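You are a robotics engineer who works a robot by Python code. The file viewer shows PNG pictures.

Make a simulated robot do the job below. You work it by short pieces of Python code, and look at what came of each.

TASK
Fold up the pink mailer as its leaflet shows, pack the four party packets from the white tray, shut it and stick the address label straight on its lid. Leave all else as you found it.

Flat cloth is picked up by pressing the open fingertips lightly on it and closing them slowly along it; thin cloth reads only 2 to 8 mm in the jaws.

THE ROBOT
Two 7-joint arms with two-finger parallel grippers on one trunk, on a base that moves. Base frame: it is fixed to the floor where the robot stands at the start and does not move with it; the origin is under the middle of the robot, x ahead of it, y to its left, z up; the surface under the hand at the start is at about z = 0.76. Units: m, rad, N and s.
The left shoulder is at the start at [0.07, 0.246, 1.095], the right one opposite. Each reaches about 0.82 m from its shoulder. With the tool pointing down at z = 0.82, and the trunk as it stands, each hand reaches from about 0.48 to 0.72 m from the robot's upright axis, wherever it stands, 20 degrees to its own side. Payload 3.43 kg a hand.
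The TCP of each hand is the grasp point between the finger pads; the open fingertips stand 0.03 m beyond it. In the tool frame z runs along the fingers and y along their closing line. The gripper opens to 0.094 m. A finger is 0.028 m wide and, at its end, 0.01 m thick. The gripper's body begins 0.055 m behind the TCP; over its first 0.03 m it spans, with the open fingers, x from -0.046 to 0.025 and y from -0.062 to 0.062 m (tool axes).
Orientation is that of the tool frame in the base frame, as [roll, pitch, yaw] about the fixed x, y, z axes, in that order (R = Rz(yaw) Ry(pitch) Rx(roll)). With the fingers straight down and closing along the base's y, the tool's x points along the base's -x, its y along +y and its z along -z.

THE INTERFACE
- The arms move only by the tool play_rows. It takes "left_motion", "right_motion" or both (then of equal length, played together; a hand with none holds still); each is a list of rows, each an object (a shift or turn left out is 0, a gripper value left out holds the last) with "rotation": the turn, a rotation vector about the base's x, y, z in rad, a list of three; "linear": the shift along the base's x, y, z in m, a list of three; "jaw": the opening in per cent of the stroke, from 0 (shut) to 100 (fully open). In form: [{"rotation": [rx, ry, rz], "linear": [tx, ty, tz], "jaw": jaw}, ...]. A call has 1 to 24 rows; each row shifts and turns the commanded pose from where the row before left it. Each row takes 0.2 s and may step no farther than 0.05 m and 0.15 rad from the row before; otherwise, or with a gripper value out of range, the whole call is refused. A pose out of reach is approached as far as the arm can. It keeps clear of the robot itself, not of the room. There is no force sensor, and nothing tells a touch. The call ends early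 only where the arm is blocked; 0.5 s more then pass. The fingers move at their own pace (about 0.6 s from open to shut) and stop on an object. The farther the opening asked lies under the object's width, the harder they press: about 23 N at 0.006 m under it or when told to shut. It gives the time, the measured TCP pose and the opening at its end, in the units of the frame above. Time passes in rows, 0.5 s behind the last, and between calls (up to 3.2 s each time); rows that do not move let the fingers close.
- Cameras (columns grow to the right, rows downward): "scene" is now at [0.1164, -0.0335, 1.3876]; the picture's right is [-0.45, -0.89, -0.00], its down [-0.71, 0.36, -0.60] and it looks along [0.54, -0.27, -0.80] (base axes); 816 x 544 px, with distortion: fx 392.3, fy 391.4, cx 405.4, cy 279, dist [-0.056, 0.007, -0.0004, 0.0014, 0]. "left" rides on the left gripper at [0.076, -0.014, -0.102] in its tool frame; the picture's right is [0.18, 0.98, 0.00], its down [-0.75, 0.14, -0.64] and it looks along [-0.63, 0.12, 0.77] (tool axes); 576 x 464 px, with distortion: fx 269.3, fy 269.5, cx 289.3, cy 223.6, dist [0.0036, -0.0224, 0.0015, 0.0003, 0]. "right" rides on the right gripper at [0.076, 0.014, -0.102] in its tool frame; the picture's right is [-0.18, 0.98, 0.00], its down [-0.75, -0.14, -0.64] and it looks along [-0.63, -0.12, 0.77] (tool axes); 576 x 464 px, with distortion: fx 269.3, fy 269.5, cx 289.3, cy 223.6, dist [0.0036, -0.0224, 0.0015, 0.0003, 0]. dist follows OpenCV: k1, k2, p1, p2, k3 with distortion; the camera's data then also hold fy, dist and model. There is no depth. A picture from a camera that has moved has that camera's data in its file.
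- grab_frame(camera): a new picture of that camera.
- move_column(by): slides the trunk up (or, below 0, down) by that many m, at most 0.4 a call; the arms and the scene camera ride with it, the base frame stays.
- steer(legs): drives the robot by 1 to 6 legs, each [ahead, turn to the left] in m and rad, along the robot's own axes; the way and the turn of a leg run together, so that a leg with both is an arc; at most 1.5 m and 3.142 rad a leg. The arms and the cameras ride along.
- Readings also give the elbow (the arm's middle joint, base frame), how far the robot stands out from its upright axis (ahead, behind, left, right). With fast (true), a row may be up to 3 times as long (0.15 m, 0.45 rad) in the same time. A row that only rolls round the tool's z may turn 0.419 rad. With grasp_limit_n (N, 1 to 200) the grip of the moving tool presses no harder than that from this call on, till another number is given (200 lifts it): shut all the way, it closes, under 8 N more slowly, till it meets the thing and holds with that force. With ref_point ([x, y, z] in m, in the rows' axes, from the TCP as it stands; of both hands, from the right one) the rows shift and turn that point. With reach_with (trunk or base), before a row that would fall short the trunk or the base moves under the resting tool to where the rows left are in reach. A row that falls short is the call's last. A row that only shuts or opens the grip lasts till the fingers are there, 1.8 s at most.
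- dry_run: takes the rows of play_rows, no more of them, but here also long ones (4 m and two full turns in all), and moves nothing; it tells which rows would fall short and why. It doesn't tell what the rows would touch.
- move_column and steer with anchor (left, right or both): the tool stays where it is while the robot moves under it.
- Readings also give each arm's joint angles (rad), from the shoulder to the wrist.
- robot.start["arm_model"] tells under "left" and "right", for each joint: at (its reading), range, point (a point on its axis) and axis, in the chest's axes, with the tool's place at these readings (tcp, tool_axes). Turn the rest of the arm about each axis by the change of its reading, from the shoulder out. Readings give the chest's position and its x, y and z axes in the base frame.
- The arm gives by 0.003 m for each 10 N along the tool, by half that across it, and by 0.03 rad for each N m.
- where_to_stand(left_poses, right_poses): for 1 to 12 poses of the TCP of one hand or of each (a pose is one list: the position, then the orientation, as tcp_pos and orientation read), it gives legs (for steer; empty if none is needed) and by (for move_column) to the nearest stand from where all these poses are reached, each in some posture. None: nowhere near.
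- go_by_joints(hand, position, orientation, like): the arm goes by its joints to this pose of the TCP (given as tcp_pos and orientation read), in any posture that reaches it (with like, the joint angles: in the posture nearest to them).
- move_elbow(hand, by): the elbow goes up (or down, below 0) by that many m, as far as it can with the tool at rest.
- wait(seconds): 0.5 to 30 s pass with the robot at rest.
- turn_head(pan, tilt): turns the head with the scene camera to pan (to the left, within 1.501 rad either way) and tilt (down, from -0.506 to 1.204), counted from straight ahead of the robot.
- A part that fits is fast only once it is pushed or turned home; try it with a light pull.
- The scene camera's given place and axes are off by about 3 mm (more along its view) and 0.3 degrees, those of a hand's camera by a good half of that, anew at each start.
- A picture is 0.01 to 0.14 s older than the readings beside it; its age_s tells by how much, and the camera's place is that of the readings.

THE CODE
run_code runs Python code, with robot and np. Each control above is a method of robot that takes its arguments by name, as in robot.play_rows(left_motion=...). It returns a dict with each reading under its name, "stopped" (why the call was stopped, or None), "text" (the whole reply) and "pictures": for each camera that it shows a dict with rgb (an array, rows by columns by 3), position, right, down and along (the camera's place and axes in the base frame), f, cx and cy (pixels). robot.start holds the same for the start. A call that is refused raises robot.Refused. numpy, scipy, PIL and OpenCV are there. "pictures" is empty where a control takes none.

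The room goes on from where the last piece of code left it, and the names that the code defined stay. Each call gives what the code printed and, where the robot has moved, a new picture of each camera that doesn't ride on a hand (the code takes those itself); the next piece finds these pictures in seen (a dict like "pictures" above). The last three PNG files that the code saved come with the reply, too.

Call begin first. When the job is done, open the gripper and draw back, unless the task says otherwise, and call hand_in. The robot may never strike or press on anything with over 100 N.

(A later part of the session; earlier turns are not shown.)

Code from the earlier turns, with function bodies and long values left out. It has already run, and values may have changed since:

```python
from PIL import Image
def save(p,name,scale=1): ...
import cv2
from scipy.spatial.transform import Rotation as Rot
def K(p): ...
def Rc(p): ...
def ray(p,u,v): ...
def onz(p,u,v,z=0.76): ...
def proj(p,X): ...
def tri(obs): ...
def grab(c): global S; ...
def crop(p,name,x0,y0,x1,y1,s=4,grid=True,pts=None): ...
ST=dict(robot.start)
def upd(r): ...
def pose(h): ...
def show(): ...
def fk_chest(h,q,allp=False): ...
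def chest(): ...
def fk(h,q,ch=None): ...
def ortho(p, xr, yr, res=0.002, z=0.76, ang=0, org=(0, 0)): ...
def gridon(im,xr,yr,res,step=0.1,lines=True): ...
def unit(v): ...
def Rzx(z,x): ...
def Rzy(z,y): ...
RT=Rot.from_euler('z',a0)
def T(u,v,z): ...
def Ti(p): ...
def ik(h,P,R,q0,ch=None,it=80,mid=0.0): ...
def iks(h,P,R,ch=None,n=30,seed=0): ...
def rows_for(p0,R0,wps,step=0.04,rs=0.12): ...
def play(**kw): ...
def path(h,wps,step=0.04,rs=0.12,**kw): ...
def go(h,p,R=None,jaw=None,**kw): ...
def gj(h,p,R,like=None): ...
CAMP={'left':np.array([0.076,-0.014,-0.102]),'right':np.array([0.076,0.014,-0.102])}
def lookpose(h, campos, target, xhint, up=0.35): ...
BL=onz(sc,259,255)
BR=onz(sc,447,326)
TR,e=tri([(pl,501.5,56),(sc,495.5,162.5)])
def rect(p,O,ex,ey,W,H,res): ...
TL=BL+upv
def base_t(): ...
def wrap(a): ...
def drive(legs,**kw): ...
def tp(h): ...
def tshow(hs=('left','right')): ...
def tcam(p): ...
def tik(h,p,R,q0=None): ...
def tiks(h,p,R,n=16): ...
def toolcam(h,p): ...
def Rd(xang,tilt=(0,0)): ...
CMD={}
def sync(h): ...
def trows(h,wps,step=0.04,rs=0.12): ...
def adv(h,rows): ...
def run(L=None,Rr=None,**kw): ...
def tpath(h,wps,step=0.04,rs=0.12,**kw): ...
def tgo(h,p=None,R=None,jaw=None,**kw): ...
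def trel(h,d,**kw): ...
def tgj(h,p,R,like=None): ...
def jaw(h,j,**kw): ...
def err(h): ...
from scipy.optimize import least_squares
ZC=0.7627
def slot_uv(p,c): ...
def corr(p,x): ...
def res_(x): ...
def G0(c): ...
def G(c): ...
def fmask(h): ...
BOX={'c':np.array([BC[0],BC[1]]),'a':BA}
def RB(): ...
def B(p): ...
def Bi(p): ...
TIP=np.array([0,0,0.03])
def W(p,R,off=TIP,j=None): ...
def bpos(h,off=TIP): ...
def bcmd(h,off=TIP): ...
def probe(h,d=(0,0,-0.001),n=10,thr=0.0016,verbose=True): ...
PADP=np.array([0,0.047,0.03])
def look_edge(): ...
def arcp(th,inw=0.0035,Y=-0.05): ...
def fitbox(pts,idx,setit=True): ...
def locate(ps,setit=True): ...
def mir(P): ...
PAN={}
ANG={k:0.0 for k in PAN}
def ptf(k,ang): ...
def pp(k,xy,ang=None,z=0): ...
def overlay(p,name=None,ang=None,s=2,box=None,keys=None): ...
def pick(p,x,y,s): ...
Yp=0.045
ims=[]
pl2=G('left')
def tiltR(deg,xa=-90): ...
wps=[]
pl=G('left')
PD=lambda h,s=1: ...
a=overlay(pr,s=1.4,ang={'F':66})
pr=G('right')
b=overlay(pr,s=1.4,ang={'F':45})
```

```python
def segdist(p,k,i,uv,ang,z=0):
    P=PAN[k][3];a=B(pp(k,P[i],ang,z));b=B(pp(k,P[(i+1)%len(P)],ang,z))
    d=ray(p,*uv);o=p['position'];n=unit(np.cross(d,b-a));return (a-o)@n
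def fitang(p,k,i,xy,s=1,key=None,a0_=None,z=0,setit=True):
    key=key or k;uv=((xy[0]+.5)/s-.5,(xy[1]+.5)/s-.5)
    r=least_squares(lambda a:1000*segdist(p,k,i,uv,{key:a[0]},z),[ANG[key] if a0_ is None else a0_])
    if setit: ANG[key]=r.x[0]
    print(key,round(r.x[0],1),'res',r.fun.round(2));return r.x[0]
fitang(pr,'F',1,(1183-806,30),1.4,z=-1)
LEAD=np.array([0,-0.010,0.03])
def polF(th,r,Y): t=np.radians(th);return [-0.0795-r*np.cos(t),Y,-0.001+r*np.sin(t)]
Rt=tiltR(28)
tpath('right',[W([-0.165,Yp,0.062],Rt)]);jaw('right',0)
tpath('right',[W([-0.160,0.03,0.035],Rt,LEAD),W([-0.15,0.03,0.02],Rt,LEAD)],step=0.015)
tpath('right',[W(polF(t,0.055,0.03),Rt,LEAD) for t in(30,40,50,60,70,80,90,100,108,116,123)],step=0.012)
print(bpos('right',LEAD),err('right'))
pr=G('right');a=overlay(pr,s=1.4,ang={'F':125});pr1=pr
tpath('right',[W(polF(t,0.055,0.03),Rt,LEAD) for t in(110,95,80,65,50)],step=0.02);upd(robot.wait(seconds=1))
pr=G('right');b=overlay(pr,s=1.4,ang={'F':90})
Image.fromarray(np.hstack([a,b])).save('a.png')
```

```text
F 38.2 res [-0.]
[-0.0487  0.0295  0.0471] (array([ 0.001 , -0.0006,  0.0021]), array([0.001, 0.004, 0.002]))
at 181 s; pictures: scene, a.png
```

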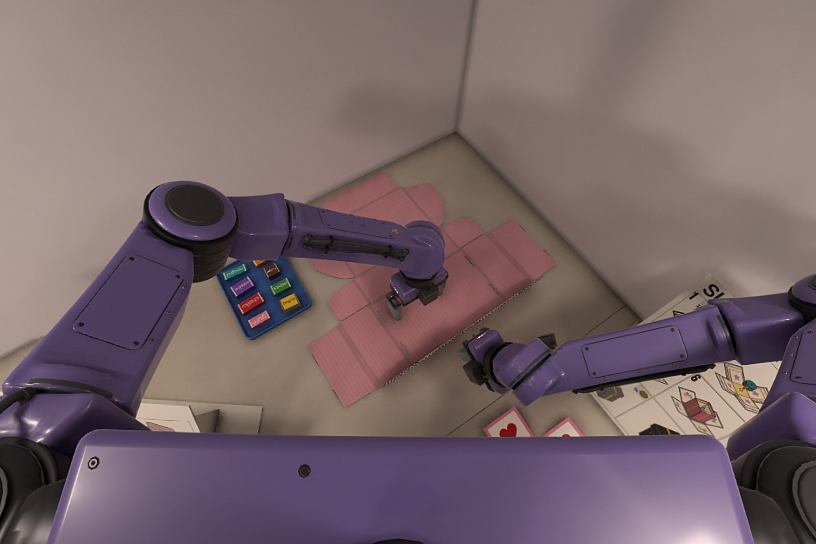

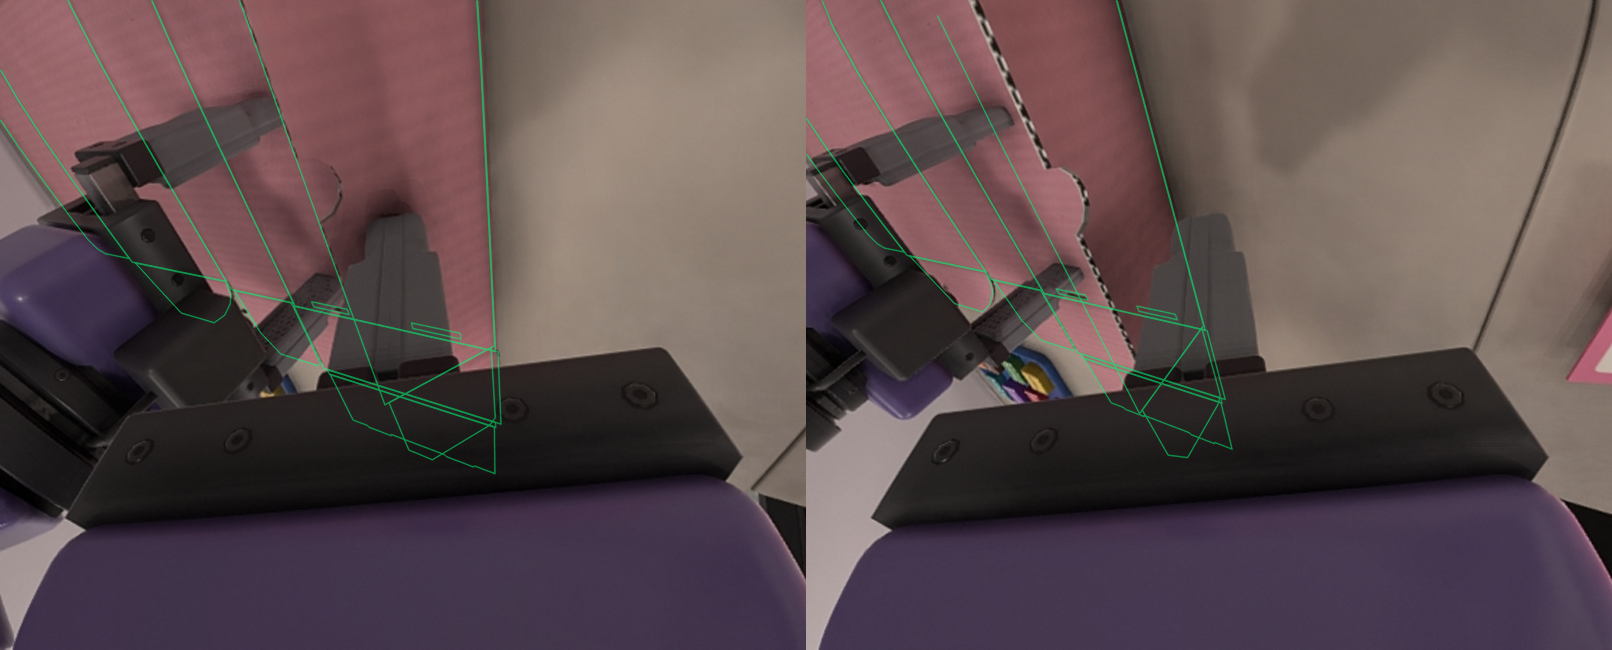

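```python
fitang(pr1,'F',1,(257,45),1.4,z=-1,a0_=120)
fitang(pr,'F',1,(1000-806,55),1.4,z=-1,a0_=85)
upd(robot.wait(seconds=20))
pr2=G('right');b=overlay(pr2,'a.png',s=1.4)
```

```text
F 123.2 res [-0.]
F 78.3 res [0.]
at 201 s; pictures: scene, a.png
```

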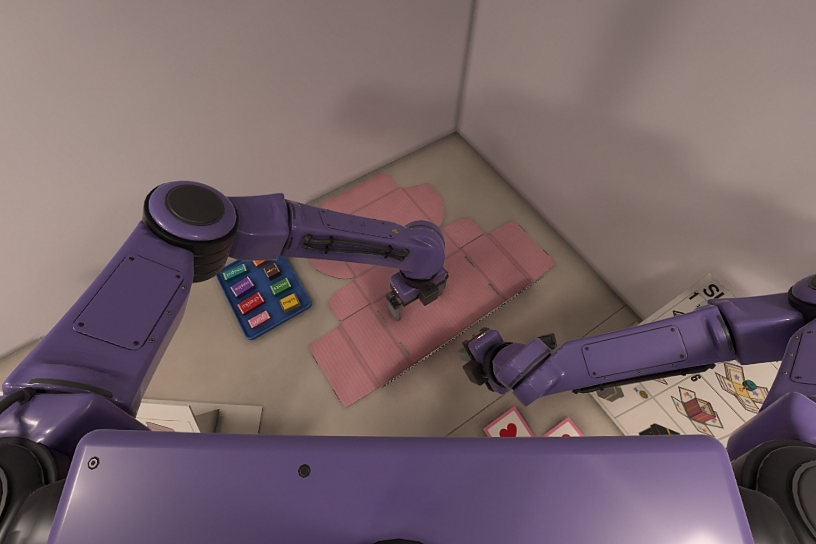

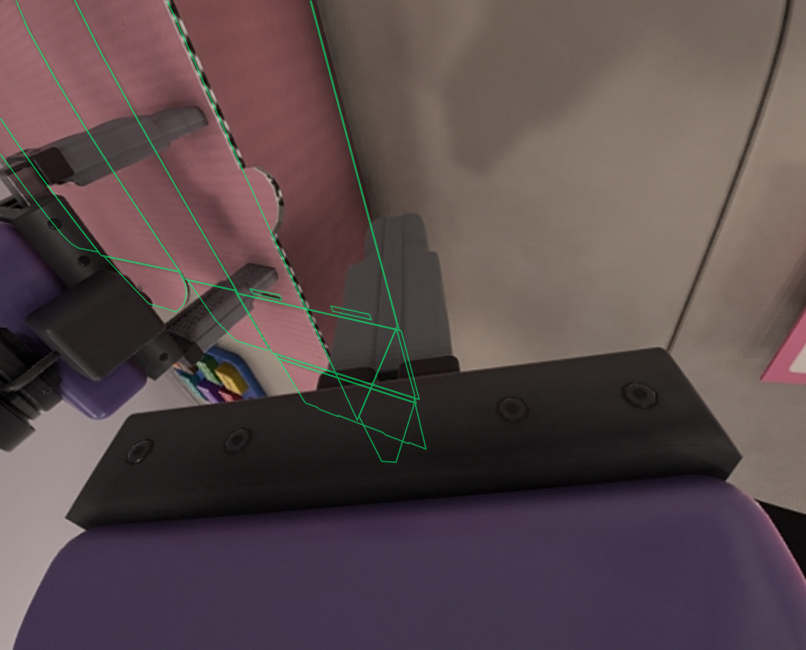

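```python
tpath('right',[W(polF(t,0.055,0.03),Rt,LEAD) for t in(65,80,95,110,120,127,133,138)],step=0.012)
print(bpos('right',LEAD),err('right'))
pr1=G('right');a=overlay(pr1,s=1.4,ang={'F':139})
tpath('right',[W(polF(t,0.055,0.03),Rt,LEAD) for t in(125,110,95,80,65,50)],step=0.02);upd(robot.wait(seconds=1))
pr=G('right');b=overlay(pr,s=1.4,ang={'F':90})
Image.fromarray(np.hstack([a,b])).save('a.png')
```

```text
[-0.0374  0.0304  0.0396] (array([0.0012, 0.0005, 0.0038]), array([-0.002,  0.   , -0.002]))
at 206 s; pictures: scene, a.png
```

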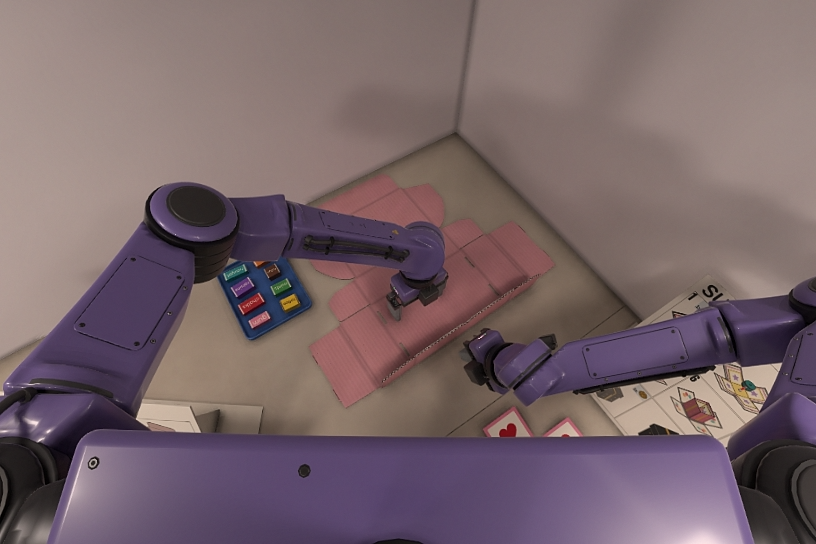

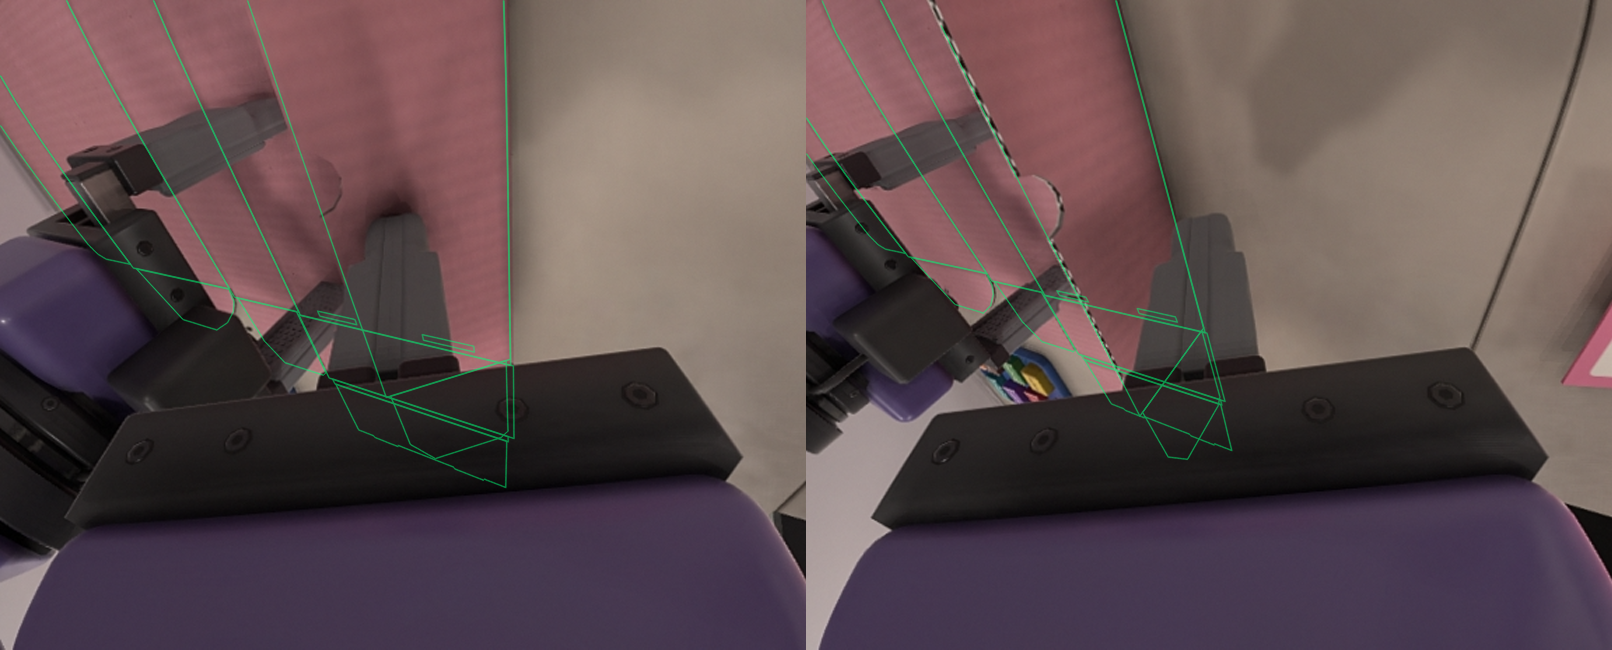

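```python
ANG['F']=89
tpath('left',[W([0.03,0.038,0.03],Rd(0))],step=0.01)
tpath('left',[W([0.08,0.10,0.12],Rd(0)),W([0.12,0.14,0.16],Rd(0))])
tpath('right',[W([-0.13,0.03,0.10],Rt),W([-0.0805,0.035,0.10],Rd(-90),j=45)]);jaw('right',45)
tpath('right',[W([-0.0805,0.035,0.025],Rd(-90))],step=0.02)
jaw('right',0,grasp_limit_n=15);print(ST['right_opening'],err('right'))
c0,a_0=BOX['c'].copy(),BOX['a'];c1,a_1=np.array([0.565,-0.662]),np.radians(-6)
wps=[]
for t in np.linspace(0,1,7)[1:]:
    BOX['c']=c0+(c1-c0)*t;BOX['a']=a_0+(a_1-a_0)*t;wps.append(W([-0.0805,0.035,0.0255],Rd(-90)))
tpath('right',wps,step=0.01)
jaw('right',45);trel('right',[0,0,0.08])
pr=G('right');pl=G('left');locate([pl,pr])
overlay(pl,'a.png',s=1.5);overlay(pr,'b.png',s=1.5);tshow()
```

```text
0.0073 (array([0.0013, 0.0005, 0.0015]), array([ 0.002, -0.001,  0.003]))
too few slots [1]
left tcp [ 0.723  -0.5153  0.951 ] x [1.   0.03 0.  ] z [ 0. -0. -1.] open 0.0936 q [1.72, 0.61, 1.1, 1.85, -1.17, -1.38, -0.93] elb [ 0.76 -0.21  1.27]
right tcp [ 0.4925 -0.6185  0.8994] x [-0.11 -0.99  0.  ] z [ 0. -0. -1.] open 0.0424 q [1.58, 0.66, 1.03, 2.21, -1.52, -1.36, -0.04] elb [ 0.32 -0.86  1.23]
at 219 s; pictures: scene, a.png, b.png
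```

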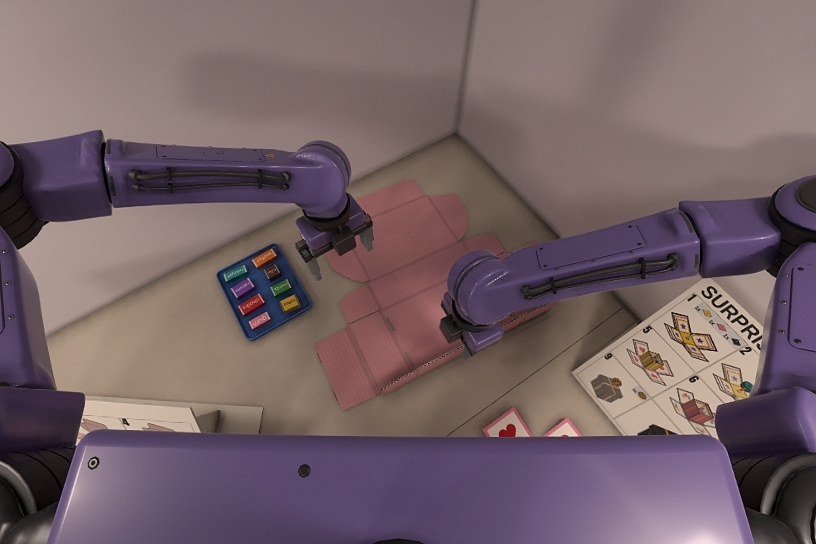

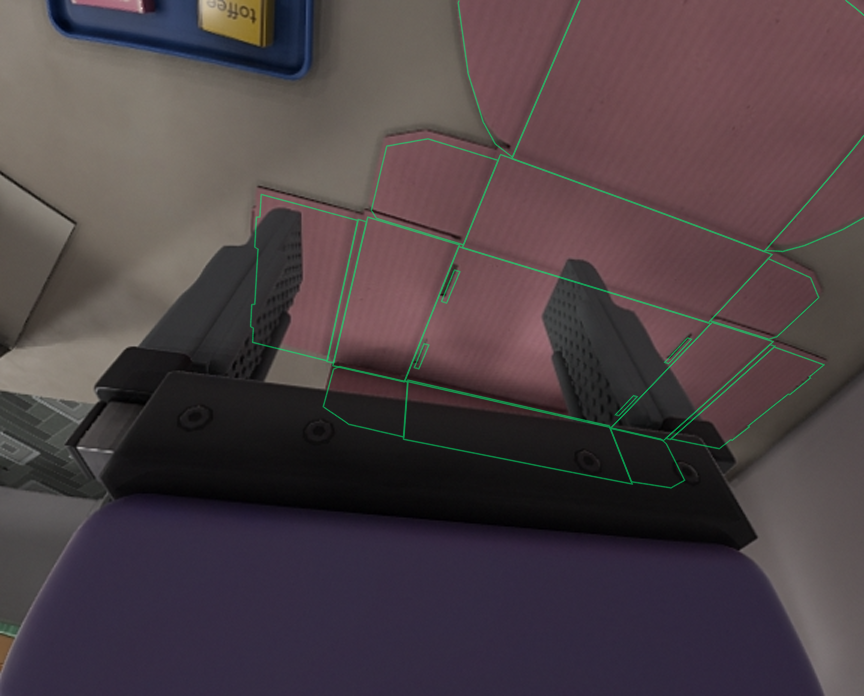

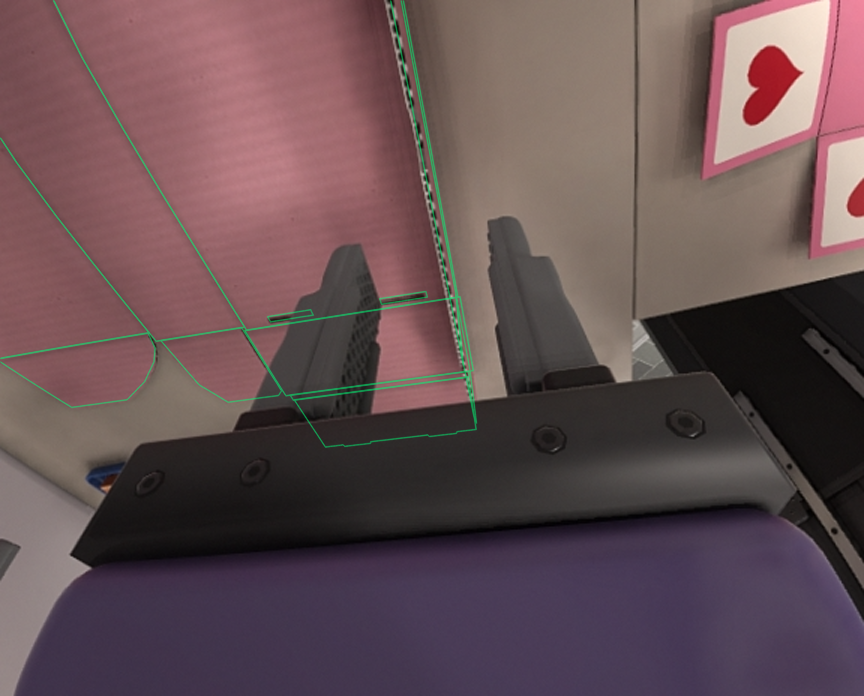

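```python
LF=[Ti(BL),Ti(BR),Ti(TR),Ti(TL)];print(np.array(LF).round(3))
LFP=np.array([LF[0]+(LF[1]-LF[0])*a+(LF[3]-LF[0])*b for a in np.linspace(0,1,43) for b in np.linspace(0,1,31)])
def dseg(P,a,b):
    d=b-a;t=np.clip((P-a)@d/(d@d),0,1);return np.linalg.norm(P-a-t[:,None]*d,axis=1).min()
def clear(q=None,h='left'):
    q=ST[h+'_joint angles'] if q is None else q
    P,M,pts,_=fk(h,q);P=Ti(P);pts=Ti(pts);M=RT.inv().as_matrix()@M
    cam=P+M@CAMP[h]
    return dict(up=round(dseg(LFP,pts[1],pts[3])-0.065,3),fore=round(dseg(LFP,pts[3],pts[5])-0.05,3),hand=round(dseg(LFP,pts[5],P-0.06*M[:,2])-0.065,3),cam=round(np.linalg.norm(LFP-cam,axis=1).min()-0.03,3),wrist=pts[5].round(2).tolist(),elb=pts[3].round(2).tolist())
def dustW(aK,aL,aD,j=None,X=250,Y=176.5):
    ang={**ANG,'K':aK,'lid':aL,'dL':aD};R,t=ptf('dL',ang)
    return W(R@np.array([X,Y,-1])/1000+t,Rzx(R@[0,-1,0],R@[1,0,0]),np.zeros(3),j)
PADM=np.array([0,-0.047,0.03])
q=np.array(ST['left_joint angles'])
seq=[W([0.25,0.18,0],Rd(0),PADM)]+[dustW(*a) for a in [(0,0,45),(15,0,35),(30,0,20),(45,-5,10),(60,-10,0),(75,-15,-10),(90,-20,-15),(110,-30,-20),(125,-40,-20),(140,-48,-20)]]
for w in seq:
    q,e=tik('left',w[0],w[1],q);print(w[0].round(3),q.round(2),round(e,4),clear(q))
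for X,Y,tl in[(0.17,0.0,0),(0.19,0.0,15),(0.2,0.0,20)]:
    print(tik('right',*W([X,Y,0],tiltR(tl,180))[:2]))
```

```text
[[ 0.708  0.2    0.76 ]
 [ 0.464 -0.147  0.76 ]
 [ 0.578 -0.23   1.025]
 [ 0.823  0.117  1.025]]
[ 0.828 -0.556  0.793] [ 1.28  0.31  1.18  1.   -1.23 -1.2  -1.59] 0.0 {'up': np.float64(0.111), 'fore': np.float64(0.155), 'hand': np.float64(0.347), 'cam': np.float64(0.445), 'wrist': [0.83, -0.56, 0.98], 'elb': [0.73, -0.29, 1.16]}
[ 0.83  -0.532  0.808] [ 0.96  0.78  1.54  1.34 -0.99 -0.49 -2.52] 0.0 {'up': np.float64(0.052), 'fore': np.float64(0.067), 'hand': np.float64(0.26), 'cam': np.float64(0.404), 'wrist': [0.84, -0.4, 0.94], 'elb': [0.73, -0.14, 1.12]}
[ 0.815 -0.523  0.842] [ 0.8   0.93  1.7   1.58 -1.11 -0.21 -2.83] 0.0 {'up': np.float64(0.028), 'fore': np.float64(0.038), 'hand': np.float64(0.208), 'cam': np.float64(0.36), 'wrist': [0.8, -0.36, 0.95], 'elb': [0.71, -0.09, 1.11]}
[ 0.798 -0.513  0.866] [-0.01  0.65  2.55  1.67 -1.19 -0.59 -2.98] 0.1542 {'up': np.float64(0.01), 'fore': np.float64(-0.047), 'hand': np.float64(0.162), 'cam': np.float64(0.311), 'wrist': [0.73, -0.35, 0.9], 'elb': [0.58, -0.07, 1.01]}
[ 0.781 -0.508  0.885] [-0.2   0.61  2.55  1.81 -1.08 -0.74 -2.98] 0.3078 {'up': np.float64(0.048), 'fore': np.float64(-0.046), 'hand': np.float64(0.116), 'cam': np.float64(0.266), 'wrist': [0.65, -0.34, 0.89], 'elb': [0.53, -0.05, 1.0]}
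[ 0.761 -0.505  0.9  ] [-0.31  0.59  2.55  1.92 -0.95 -0.97 -2.98] 0.4138 {'up': np.float64(0.074), 'fore': np.float64(-0.046), 'hand': np.float64(0.091), 'cam': np.float64(0.241), 'wrist': [0.6, -0.34, 0.89], 'elb': [0.51, -0.04, 1.0]}
[ 0.739 -0.504  0.911] [-0.32  0.55  2.55  1.94 -0.84 -1.28 -2.98] 0.4674 {'up': np.float64(0.076), 'fore': np.float64(-0.046), 'hand': np.float64(0.094), 'cam': np.float64(0.239), 'wrist': [0.59, -0.35, 0.9], 'elb': [0.5, -0.04, 1.0]}
[ 0.711 -0.502  0.921] [-0.35  0.51  2.55  2.03 -0.83 -1.5  -2.98] 0.4898 {'up': np.float64(0.082), 'fore': np.float64(-0.033), 'hand': np.float64(0.093), 'cam': np.float64(0.235), 'wrist': [0.58, -0.36, 0.93], 'elb': [0.48, -0.05, 1.0]}
[ 0.676 -0.5    0.922] [-0.42 -0.05  2.55  2.07 -0.08 -2.84 -2.98] 0.5165 {'up': np.float64(0.105), 'fore': np.float64(0.088), 'hand': np.float64(0.174), 'cam': np.float64(0.251), 'wrist': [0.53, -0.46, 1.0], 'elb': [0.38, -0.16, 0.98]}
[ 0.651 -0.497  0.917] [-0.45 -0.07  2.55  2.11 -0.08 -2.84 -2.98] 0.5106 {'up': np.float64(0.115), 'fore': np.float64(0.096), 'hand': np.float64(0.171), 'cam': np.float64(0.25), 'wrist': [0.52, -0.46, 1.01], 'elb': [0.37, -0.16, 0.98]}
[ 0.625 -0.495  0.907] [-0.48 -0.08  2.55  2.16 -0.11 -2.84 -2.98] 0.5047 {'up': np.float64(0.126), 'fore': np.float64(0.102), 'hand': np.float64(0.164), 'cam': np.float64(0.249), 'wrist': [0.52, -0.45, 1.03], 'elb': [0.36, -0.16, 0.98]}
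(array([ 1.2309, -0.0147,  1.1883,  0.7549, -1.1942, -1.2578,  0.7006]), np.float64(5.372338595139283e-06))
(array([ 1.2203,  0.1425,  1.2283,  1.0285, -1.5976, -0.9812,  0.8597]), np.float64(5.565250050152534e-06))
(array([ 1.1974,  0.1685,  1.2494,  1.0628, -1.7417, -0.9046,  0.9087]), np.float64(5.785210579693801e-06))
at 219 s; pictures: none, as the robot has not moved
```

```python
def forkW(aK,aL,pitch=45,j=None,X=250,Y=147,yaw=0):
    z=np.array([np.sin(np.radians(yaw))*np.cos(np.radians(pitch)),-np.cos(np.radians(yaw))*np.cos(np.radians(pitch)),-np.sin(np.radians(pitch))])
    Rl,_=ptf('lid',{'K':aK,'lid':aL});zl=Rl.T@z;aD=np.degrees(np.arctan2(-zl[2],-zl[1]))
    R,t=ptf('dL',{'K':aK,'lid':aL,'dL':aD})
    return W(R@np.array([X,Y,-1])/1000+t,Rzy(z,-R[:,2]),TIP,j),aD
PADP=np.array([0,0.047,0.03])
q=np.array([1.49,-0.09,0.8,1.14,-1.02,-0.99,2.04])
w=W([0.25,0.18,0],Rd(180),PADP);q,e=tik('left',w[0],w[1],q);print(w[1].as_matrix().T.round(2).tolist(),q.round(2),round(e,4),clear(q))
for a in [(0,0),(15,0),(30,0),(45,-5),(60,-10),(75,-15),(90,-20),(110,-30),(125,-40),(140,-48)]:
    w,aD=forkW(*a)
    if a==(0,0): print(w[1].as_matrix().T.round(2).tolist())
    q,e=tik('left',w[0],w[1],q);print(a,round(aD),w[0].round(3),q.round(2),round(e,4),clear(q))
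```

```text
[[-0.99, 0.1, 0.0], [0.1, 0.99, 0.0], [0.0, 0.0, -1.0]] [ 1.42  0.22  0.87  1.   -0.98 -1.03  1.47] 0.0001 {'up': np.float64(0.131), 'fore': np.float64(0.185), 'hand': np.float64(0.347), 'cam': np.float64(0.366), 'wrist': [0.83, -0.56, 0.98], 'elb': [0.73, -0.31, 1.19]}
[[-0.99, 0.1, -0.0], [0.07, 0.7, -0.71], [-0.07, -0.7, -0.71]]
(0, 0) 45 [ 0.83  -0.531  0.808] [ 1.04  0.78  1.44  1.34 -0.89 -0.45  0.55] 0.0 {'up': np.float64(0.065), 'fore': np.float64(0.08), 'hand': np.float64(0.26), 'cam': np.float64(0.294), 'wrist': [0.84, -0.4, 0.94], 'elb': [0.73, -0.14, 1.13]}
(15, 0) 44 [ 0.818 -0.529  0.851] [ 1.16  0.87  1.35  1.53 -1.04 -0.42  0.58] 0.0001 {'up': np.float64(0.089), 'fore': np.float64(0.102), 'hand': np.float64(0.241), 'cam': np.float64(0.266), 'wrist': [0.83, -0.4, 0.99], 'elb': [0.74, -0.12, 1.16]}
(30, 0) 41 [ 0.796 -0.526  0.888] [ 1.29  0.95  1.27  1.71 -1.22 -0.4   0.63] 0.0 {'up': np.float64(0.11), 'fore': np.float64(0.119), 'hand': np.float64(0.218), 'cam': np.float64(0.236), 'wrist': [0.81, -0.39, 1.02], 'elb': [0.74, -0.11, 1.19]}
(45, -5) 37 [ 0.773 -0.522  0.914] [ 1.38  1.    1.2   1.85 -1.4  -0.4   0.7 ] 0.0 {'up': np.float64(0.124), 'fore': np.float64(0.128), 'hand': np.float64(0.198), 'cam': np.float64(0.212), 'wrist': [0.79, -0.39, 1.05], 'elb': [0.74, -0.1, 1.21]}
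(60, -10) 33 [ 0.745 -0.517  0.933] [ 1.45  1.04  1.16  1.99 -1.6  -0.41  0.78] 0.0 {'up': np.float64(0.133), 'fore': np.float64(0.131), 'hand': np.float64(0.176), 'cam': np.float64(0.188), 'wrist': [0.76, -0.38, 1.07], 'elb': [0.74, -0.08, 1.22]}
(75, -15) 27 [ 0.715 -0.512  0.946] [ 1.47  1.08  1.15  2.11 -1.81 -0.44  0.82] 0.0 {'up': np.float64(0.136), 'fore': np.float64(0.126), 'hand': np.float64(0.154), 'cam': np.float64(0.166), 'wrist': [0.73, -0.38, 1.08], 'elb': [0.74, -0.07, 1.22]}
(90, -20) 19 [ 0.684 -0.507  0.951] [ 1.46  1.1   1.14  2.21 -2.   -0.48  0.83] 0.0 {'up': np.float64(0.133), 'fore': np.float64(0.117), 'hand': np.float64(0.132), 'cam': np.float64(0.148), 'wrist': [0.7, -0.37, 1.09], 'elb': [0.73, -0.07, 1.22]}
(110, -30) 10 [ 0.647 -0.502  0.949] [ 1.41  1.1   1.15  2.31 -2.23 -0.53  0.83] 0.0 {'up': np.float64(0.125), 'fore': np.float64(0.099), 'hand': np.float64(0.107), 'cam': np.float64(0.135), 'wrist': [0.66, -0.37, 1.08], 'elb': [0.73, -0.07, 1.21]}
(125, -40) 5 [ 0.625 -0.499  0.94 ] [ 1.35  1.09  1.15  2.34 -2.38 -0.57  0.85] 0.0 {'up': np.float64(0.116), 'fore': np.float64(0.082), 'hand': np.float64(0.092), 'cam': np.float64(0.132), 'wrist': [0.64, -0.37, 1.07], 'elb': [0.73, -0.07, 1.2]}
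(140, -48) -2 [ 0.604 -0.497  0.927] [ 1.29  1.06  1.14  2.36 -2.53 -0.61  0.81] 0.0 {'up': np.float64(0.106), 'fore': np.float64(0.065), 'hand': np.float64(0.079), 'cam': np.float64(0.133), 'wrist': [0.62, -0.36, 1.06], 'elb': [0.73, -0.08, 1.19]}
at 219 s; pictures: none, as the robot has not moved
```

```python
tpath('left',[W([0.20,0.15,0.15],Rd(90)),W([0.25,0.14,0.04],Rd(180),j=100)])
EDGE=np.array([0.013,0,0.03])
tpath('right',[W([-0.02,-0.02,0.13],Rd(-135),j=100),W([0.08,-0.02,0.10],tiltR(12,180),EDGE),W([0.19,-0.025,0.02],tiltR(12,180),EDGE)])
upd(robot.wait(seconds=0.5))
pr=G('right');pl=G('left');tshow();print(clear())
overlay(pl,'a.png',s=2);overlay(pr,'b.png',s=1.5)
```

```text
left tcp [ 0.8297 -0.5495  0.8319] x [-0.99  0.1   0.  ] z [ 0.  0. -1.] open 0.0936 q [1.62, 0.23, 0.71, 1.15, -0.83, -0.98, 1.46] elb [ 0.74 -0.31  1.23]
right tcp [ 0.7632 -0.7076  0.816 ] x [-0.97  0.1  -0.21] z [ 0.21 -0.02 -0.98] open 0.0939 q [1.31, 0.1, 1.17, 0.92, -1.35, -1.03, 0.71] elb [ 0.43 -0.75  1.16]
{'up': np.float64(0.153), 'fore': np.float64(0.223), 'hand': np.float64(0.342), 'cam': np.float64(0.35), 'wrist': [0.83, -0.55, 1.02], 'elb': [0.74, -0.31, 1.24]}
at 230 s; pictures: scene, a.png, b.png
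```

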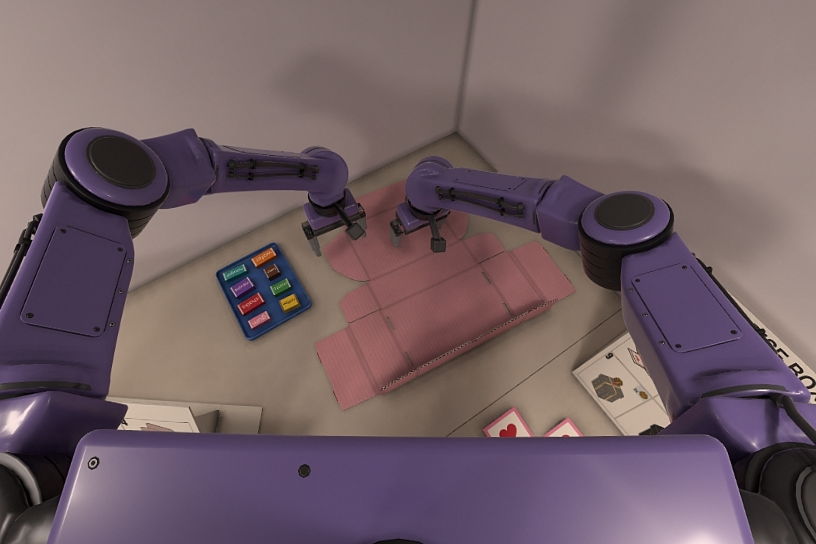

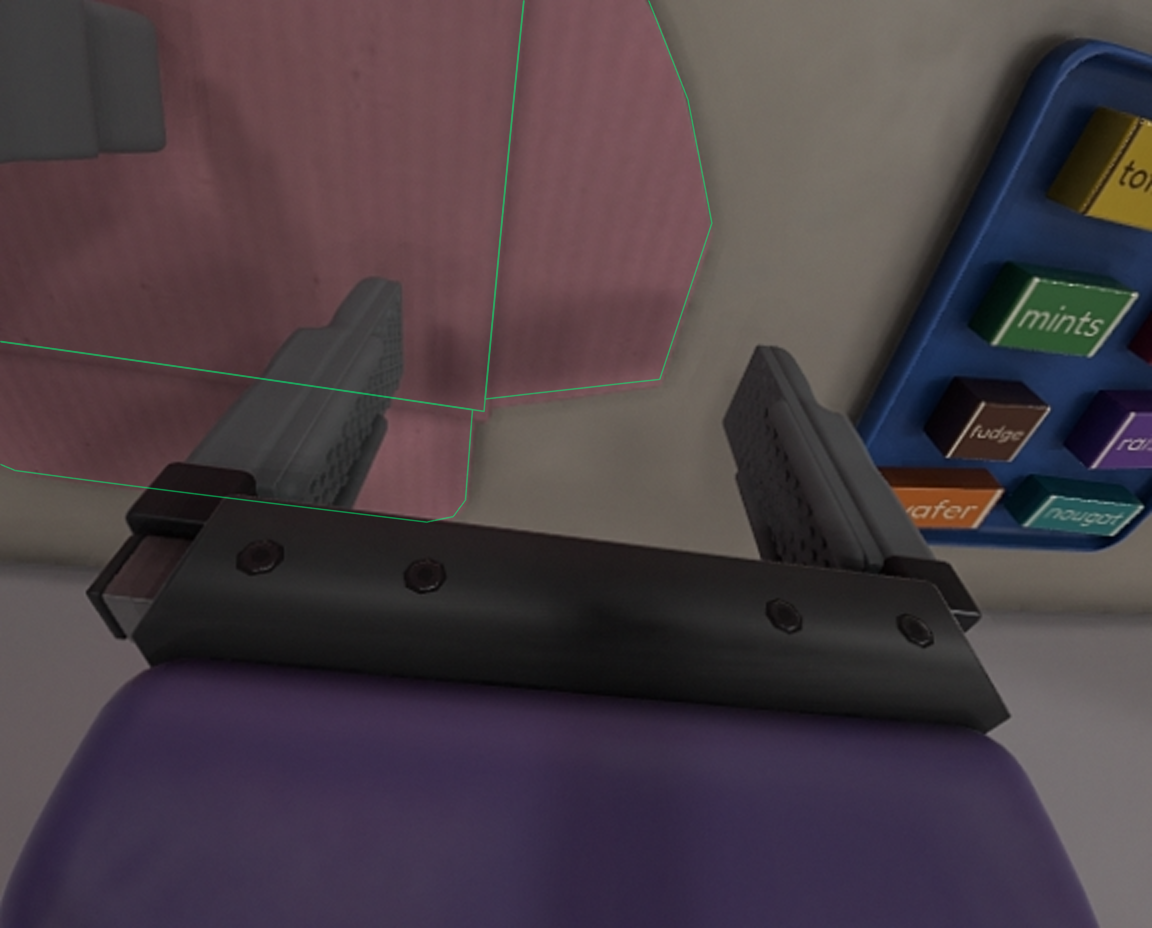

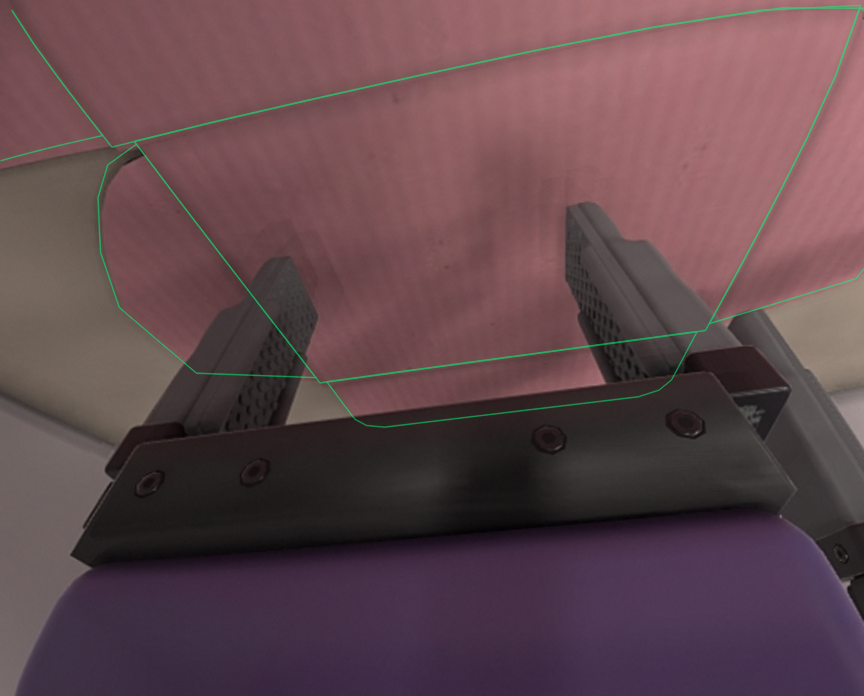

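```python
def shift(dx=0,dy=0,da=0):
    BOX['c']=BOX['c']+RB().apply([dx,dy,0])[:2];BOX['a']+=np.radians(da)
shift(0.0035)
def tilt(R0,d,deg): return Rot.from_rotvec(np.cross([0,0,-1],d)*np.radians(deg))*R0
def flift(h,e,d,R0,pad,zt,L,ov=0.004):
    e=np.array(e,float);d=np.array(d,float);R=tilt(R0,d,2.3);Z=np.array([0,0,1.])
    tpath(h,[W(e-0.008*d+0.02*Z,R,pad),W(e-0.008*d+0.002*Z,R,pad)],step=0.02)
    tpath(h,[W(e-0.008*d+zt*Z,R,pad),W(e-0.002*d+zt*Z,R,pad)],step=0.002)
    tpath(h,[W(e+ov*d+zt*Z,R,pad)],step=0.0012);print('pushed',(bpos(h,pad)-e).round(4),err(h)[1])
    wps=[]
    for z,o in[(0.001,0.001),(0.0025,0.0016),(0.0045,0.002),(0.007,0.0024),(0.010,0.0027),(0.014,0.003)]:
        wps.append(W(e+(ov+o+L-np.sqrt(L*L-z*z))*d+(zt+z)*Z,R,pad))
    tpath(h,wps,step=0.002);print('lifted',(bpos(h,pad)-e).round(4),err(h)[1])
tpath('right',[W([0.195,-0.025,0.002],tiltR(12,180),EDGE)],step=0.01)
tpath('right',[W([0.195,-0.025,-0.0075],tiltR(12,180),EDGE)],step=0.002);print(err('right'),bpos('right',EDGE))
flift('left',[0.249,0.1755,0],[0,-1,0],Rd(180),PADP,-0.0028,0.064)
pr=G('right');pl=G('left');ANG['dL']=12
overlay(pl,'a.png',s=2);overlay(pr,'b.png',s=1.5)
```

```text
(array([0.0037, 0.0007, 0.0079]), array([-0.001, -0.004,  0.001])) [ 0.1988 -0.0239  0.0003]
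pushed [ 0.0033 -0.0004 -0.001 ] [ 0.014 -0.007 -0.001]
lifted [ 0.0043 -0.0045  0.0128] [ 0.018 -0.008 -0.002]
at 239 s; pictures: scene, a.png, b.png
```

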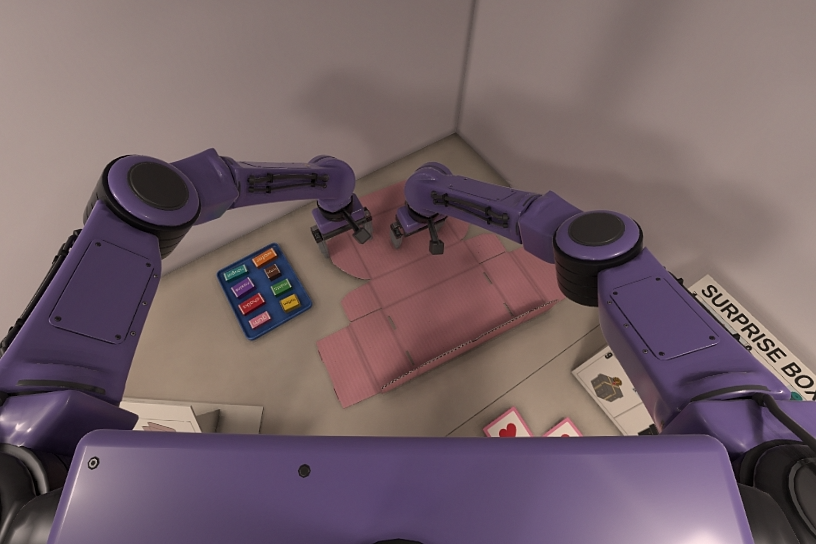

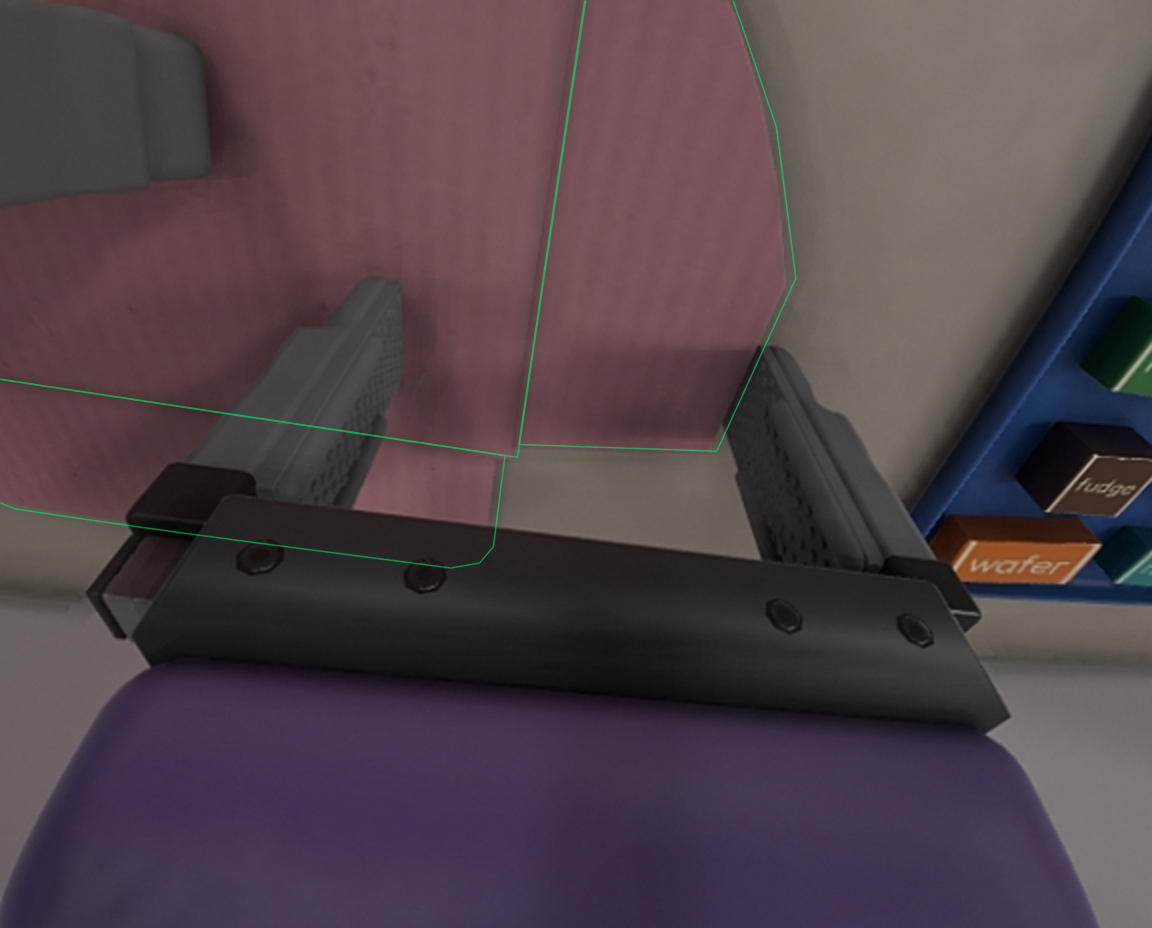

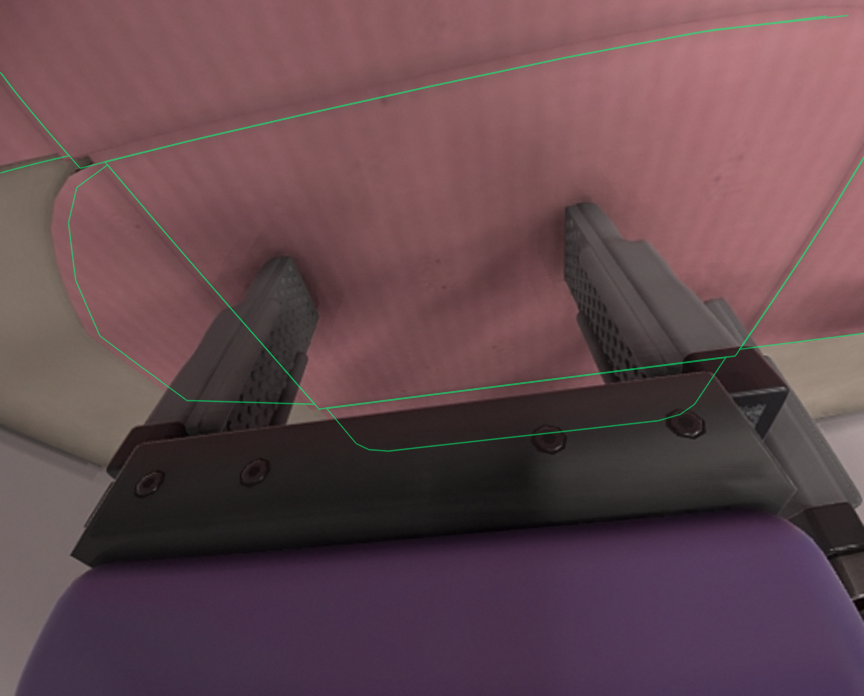

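```python
shift(0,-0.0005,-0.5)
def arcw(c,d,r,th,R0,tl,pad,inw=0.0,dz=-0.002,j=None):
    t=np.radians(th);d=np.array(d,float);return W(np.array(c,float)+d*(inw-r*np.cos(t))+[0,0,dz+r*np.sin(t)],tilt(R0,d,tl),pad,j)
cD=[0.25,0.1115,0];dD=[0,-1,0]
tpath('left',[arcw(cD,dD,0.064,t,Rd(180),tl,PADP,inw) for t,tl,inw in[(16,6,0.005),(20,12,0.005),(25,20,0.005),(30,28,0.005),(34,36,0.005)]],step=0.005,rs=0.06)
print(err('left'),bpos('left',PADP))
tpath('left',[arcw(cD,dD,r,t,Rd(180),tl,PADP,0) for r,t,tl in[(0.054,38,42),(0.045,40,45),(0.036,41,45)]],step=0.005,rs=0.06)
print(err('left'),bpos('left',PADP),clear())
ANG['dL']=45
pl=G('left');overlay(pl,'a.png',s=1.5)
def regap(h,j0,j1,side=1,n=10):
    # close or open the jaws while the pad on 'side' stays put
    d=RT.apply(CMD[h][1].apply([0,side*(j0-j1)/100*0.094/2/n,0]));js=np.linspace(j0,j1,n+1)[1:]
    rows=[{'linear':d.tolist()} for i in range(n)]+[{'linear':[0,0,0]}]
    for i in range(n): rows[i+1]['jaw']=float(js[i])
    run(*([rows,None] if h=='left' else [None,rows]),grasp_limit_n=200)
regap('left',100,6)
print(ST['left_opening'],err('left'),bpos('left'),clear())
pl=G('left');overlay(pl,'b.png',s=1.5)
```

```text
(array([ 0.0046, -0.0006,  0.0002]), array([ 0.001, -0.004,  0.004])) [0.2547 0.1596 0.034 ]
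(array([ 0.0029, -0.0007,  0.    ]), array([ 0.004, -0.   , -0.001])) [0.253  0.1386 0.0217] {'up': np.float64(0.097), 'fore': np.float64(0.118), 'hand': np.float64(0.277), 'cam': np.float64(0.311), 'wrist': [0.85, -0.43, 0.97], 'elb': [0.74, -0.17, 1.16]}
0.0059 (array([ 0.0022, -0.0001,  0.0001]), array([-0.001, -0.004,  0.   ])) [0.2522 0.1368 0.0237] {'up': np.float64(0.075), 'fore': np.float64(0.091), 'hand': np.float64(0.268), 'cam': np.float64(0.301), 'wrist': [0.85, -0.4, 0.94], 'elb': [0.74, -0.15, 1.14]}
at 246 s; pictures: scene, a.png, b.png
```

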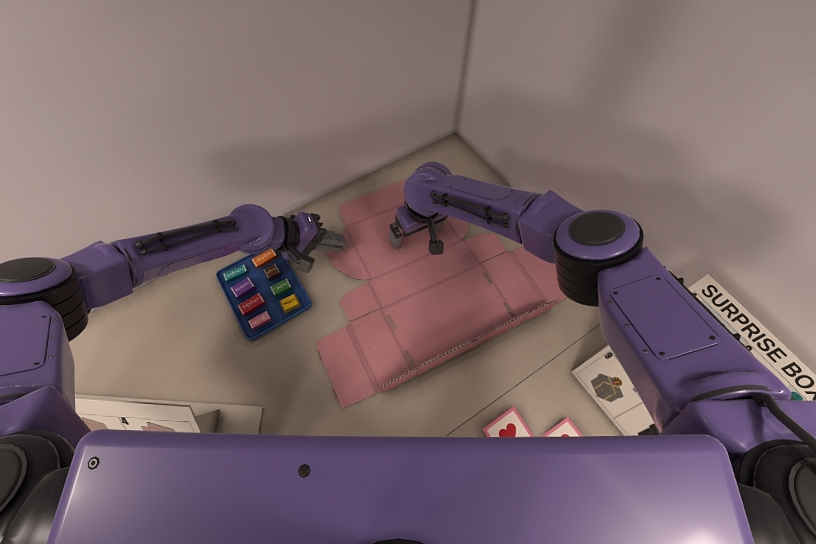

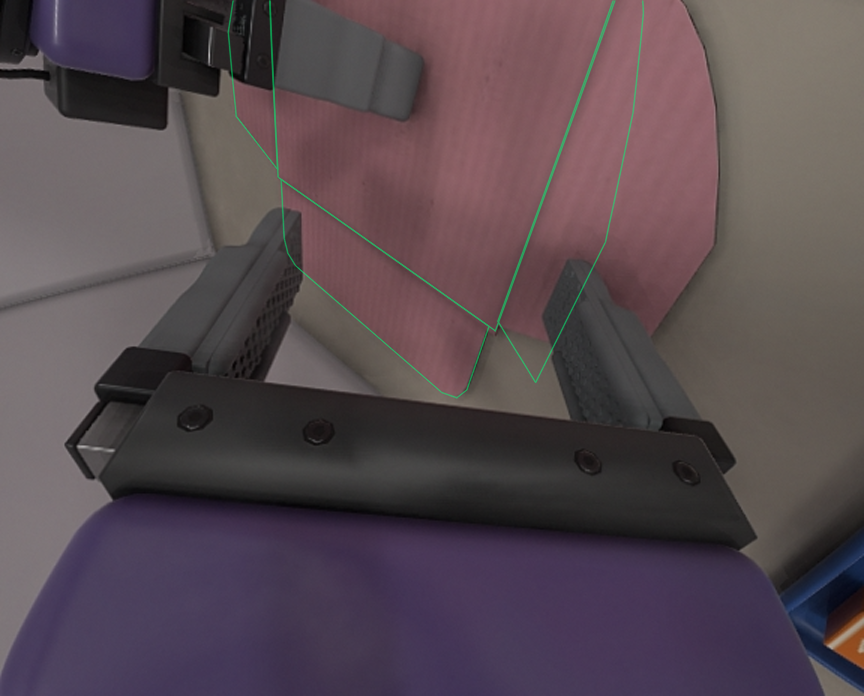

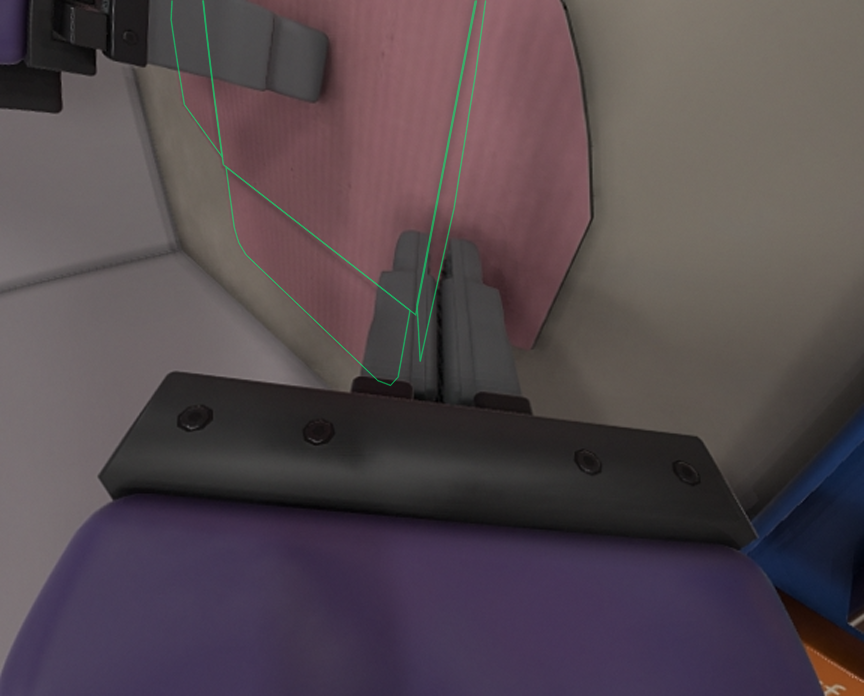

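```python
fitang(pl,'dL',4,(560,285),1.5,a0_=5)
print(Bi(onz(pl,590/1.5,217/1.5,ZC)),Bi(onz(pl,590/1.5,217/1.5,ZC+0.005)))
tpath('left',[W([0.25,0.16,0.06],tilt(Rd(180),dD,30))]);jaw('left',100)
tpath('left',[W([0.25,0.15,0.035],Rd(180))])
pl2=G('left');overlay(pl2,'a.png',s=2)
```

```text
dL -2.1 res [0.]
[0.2221 0.1762 0.    ] [0.2204 0.178  0.005 ]
at 250 s; pictures: scene, a.png
```

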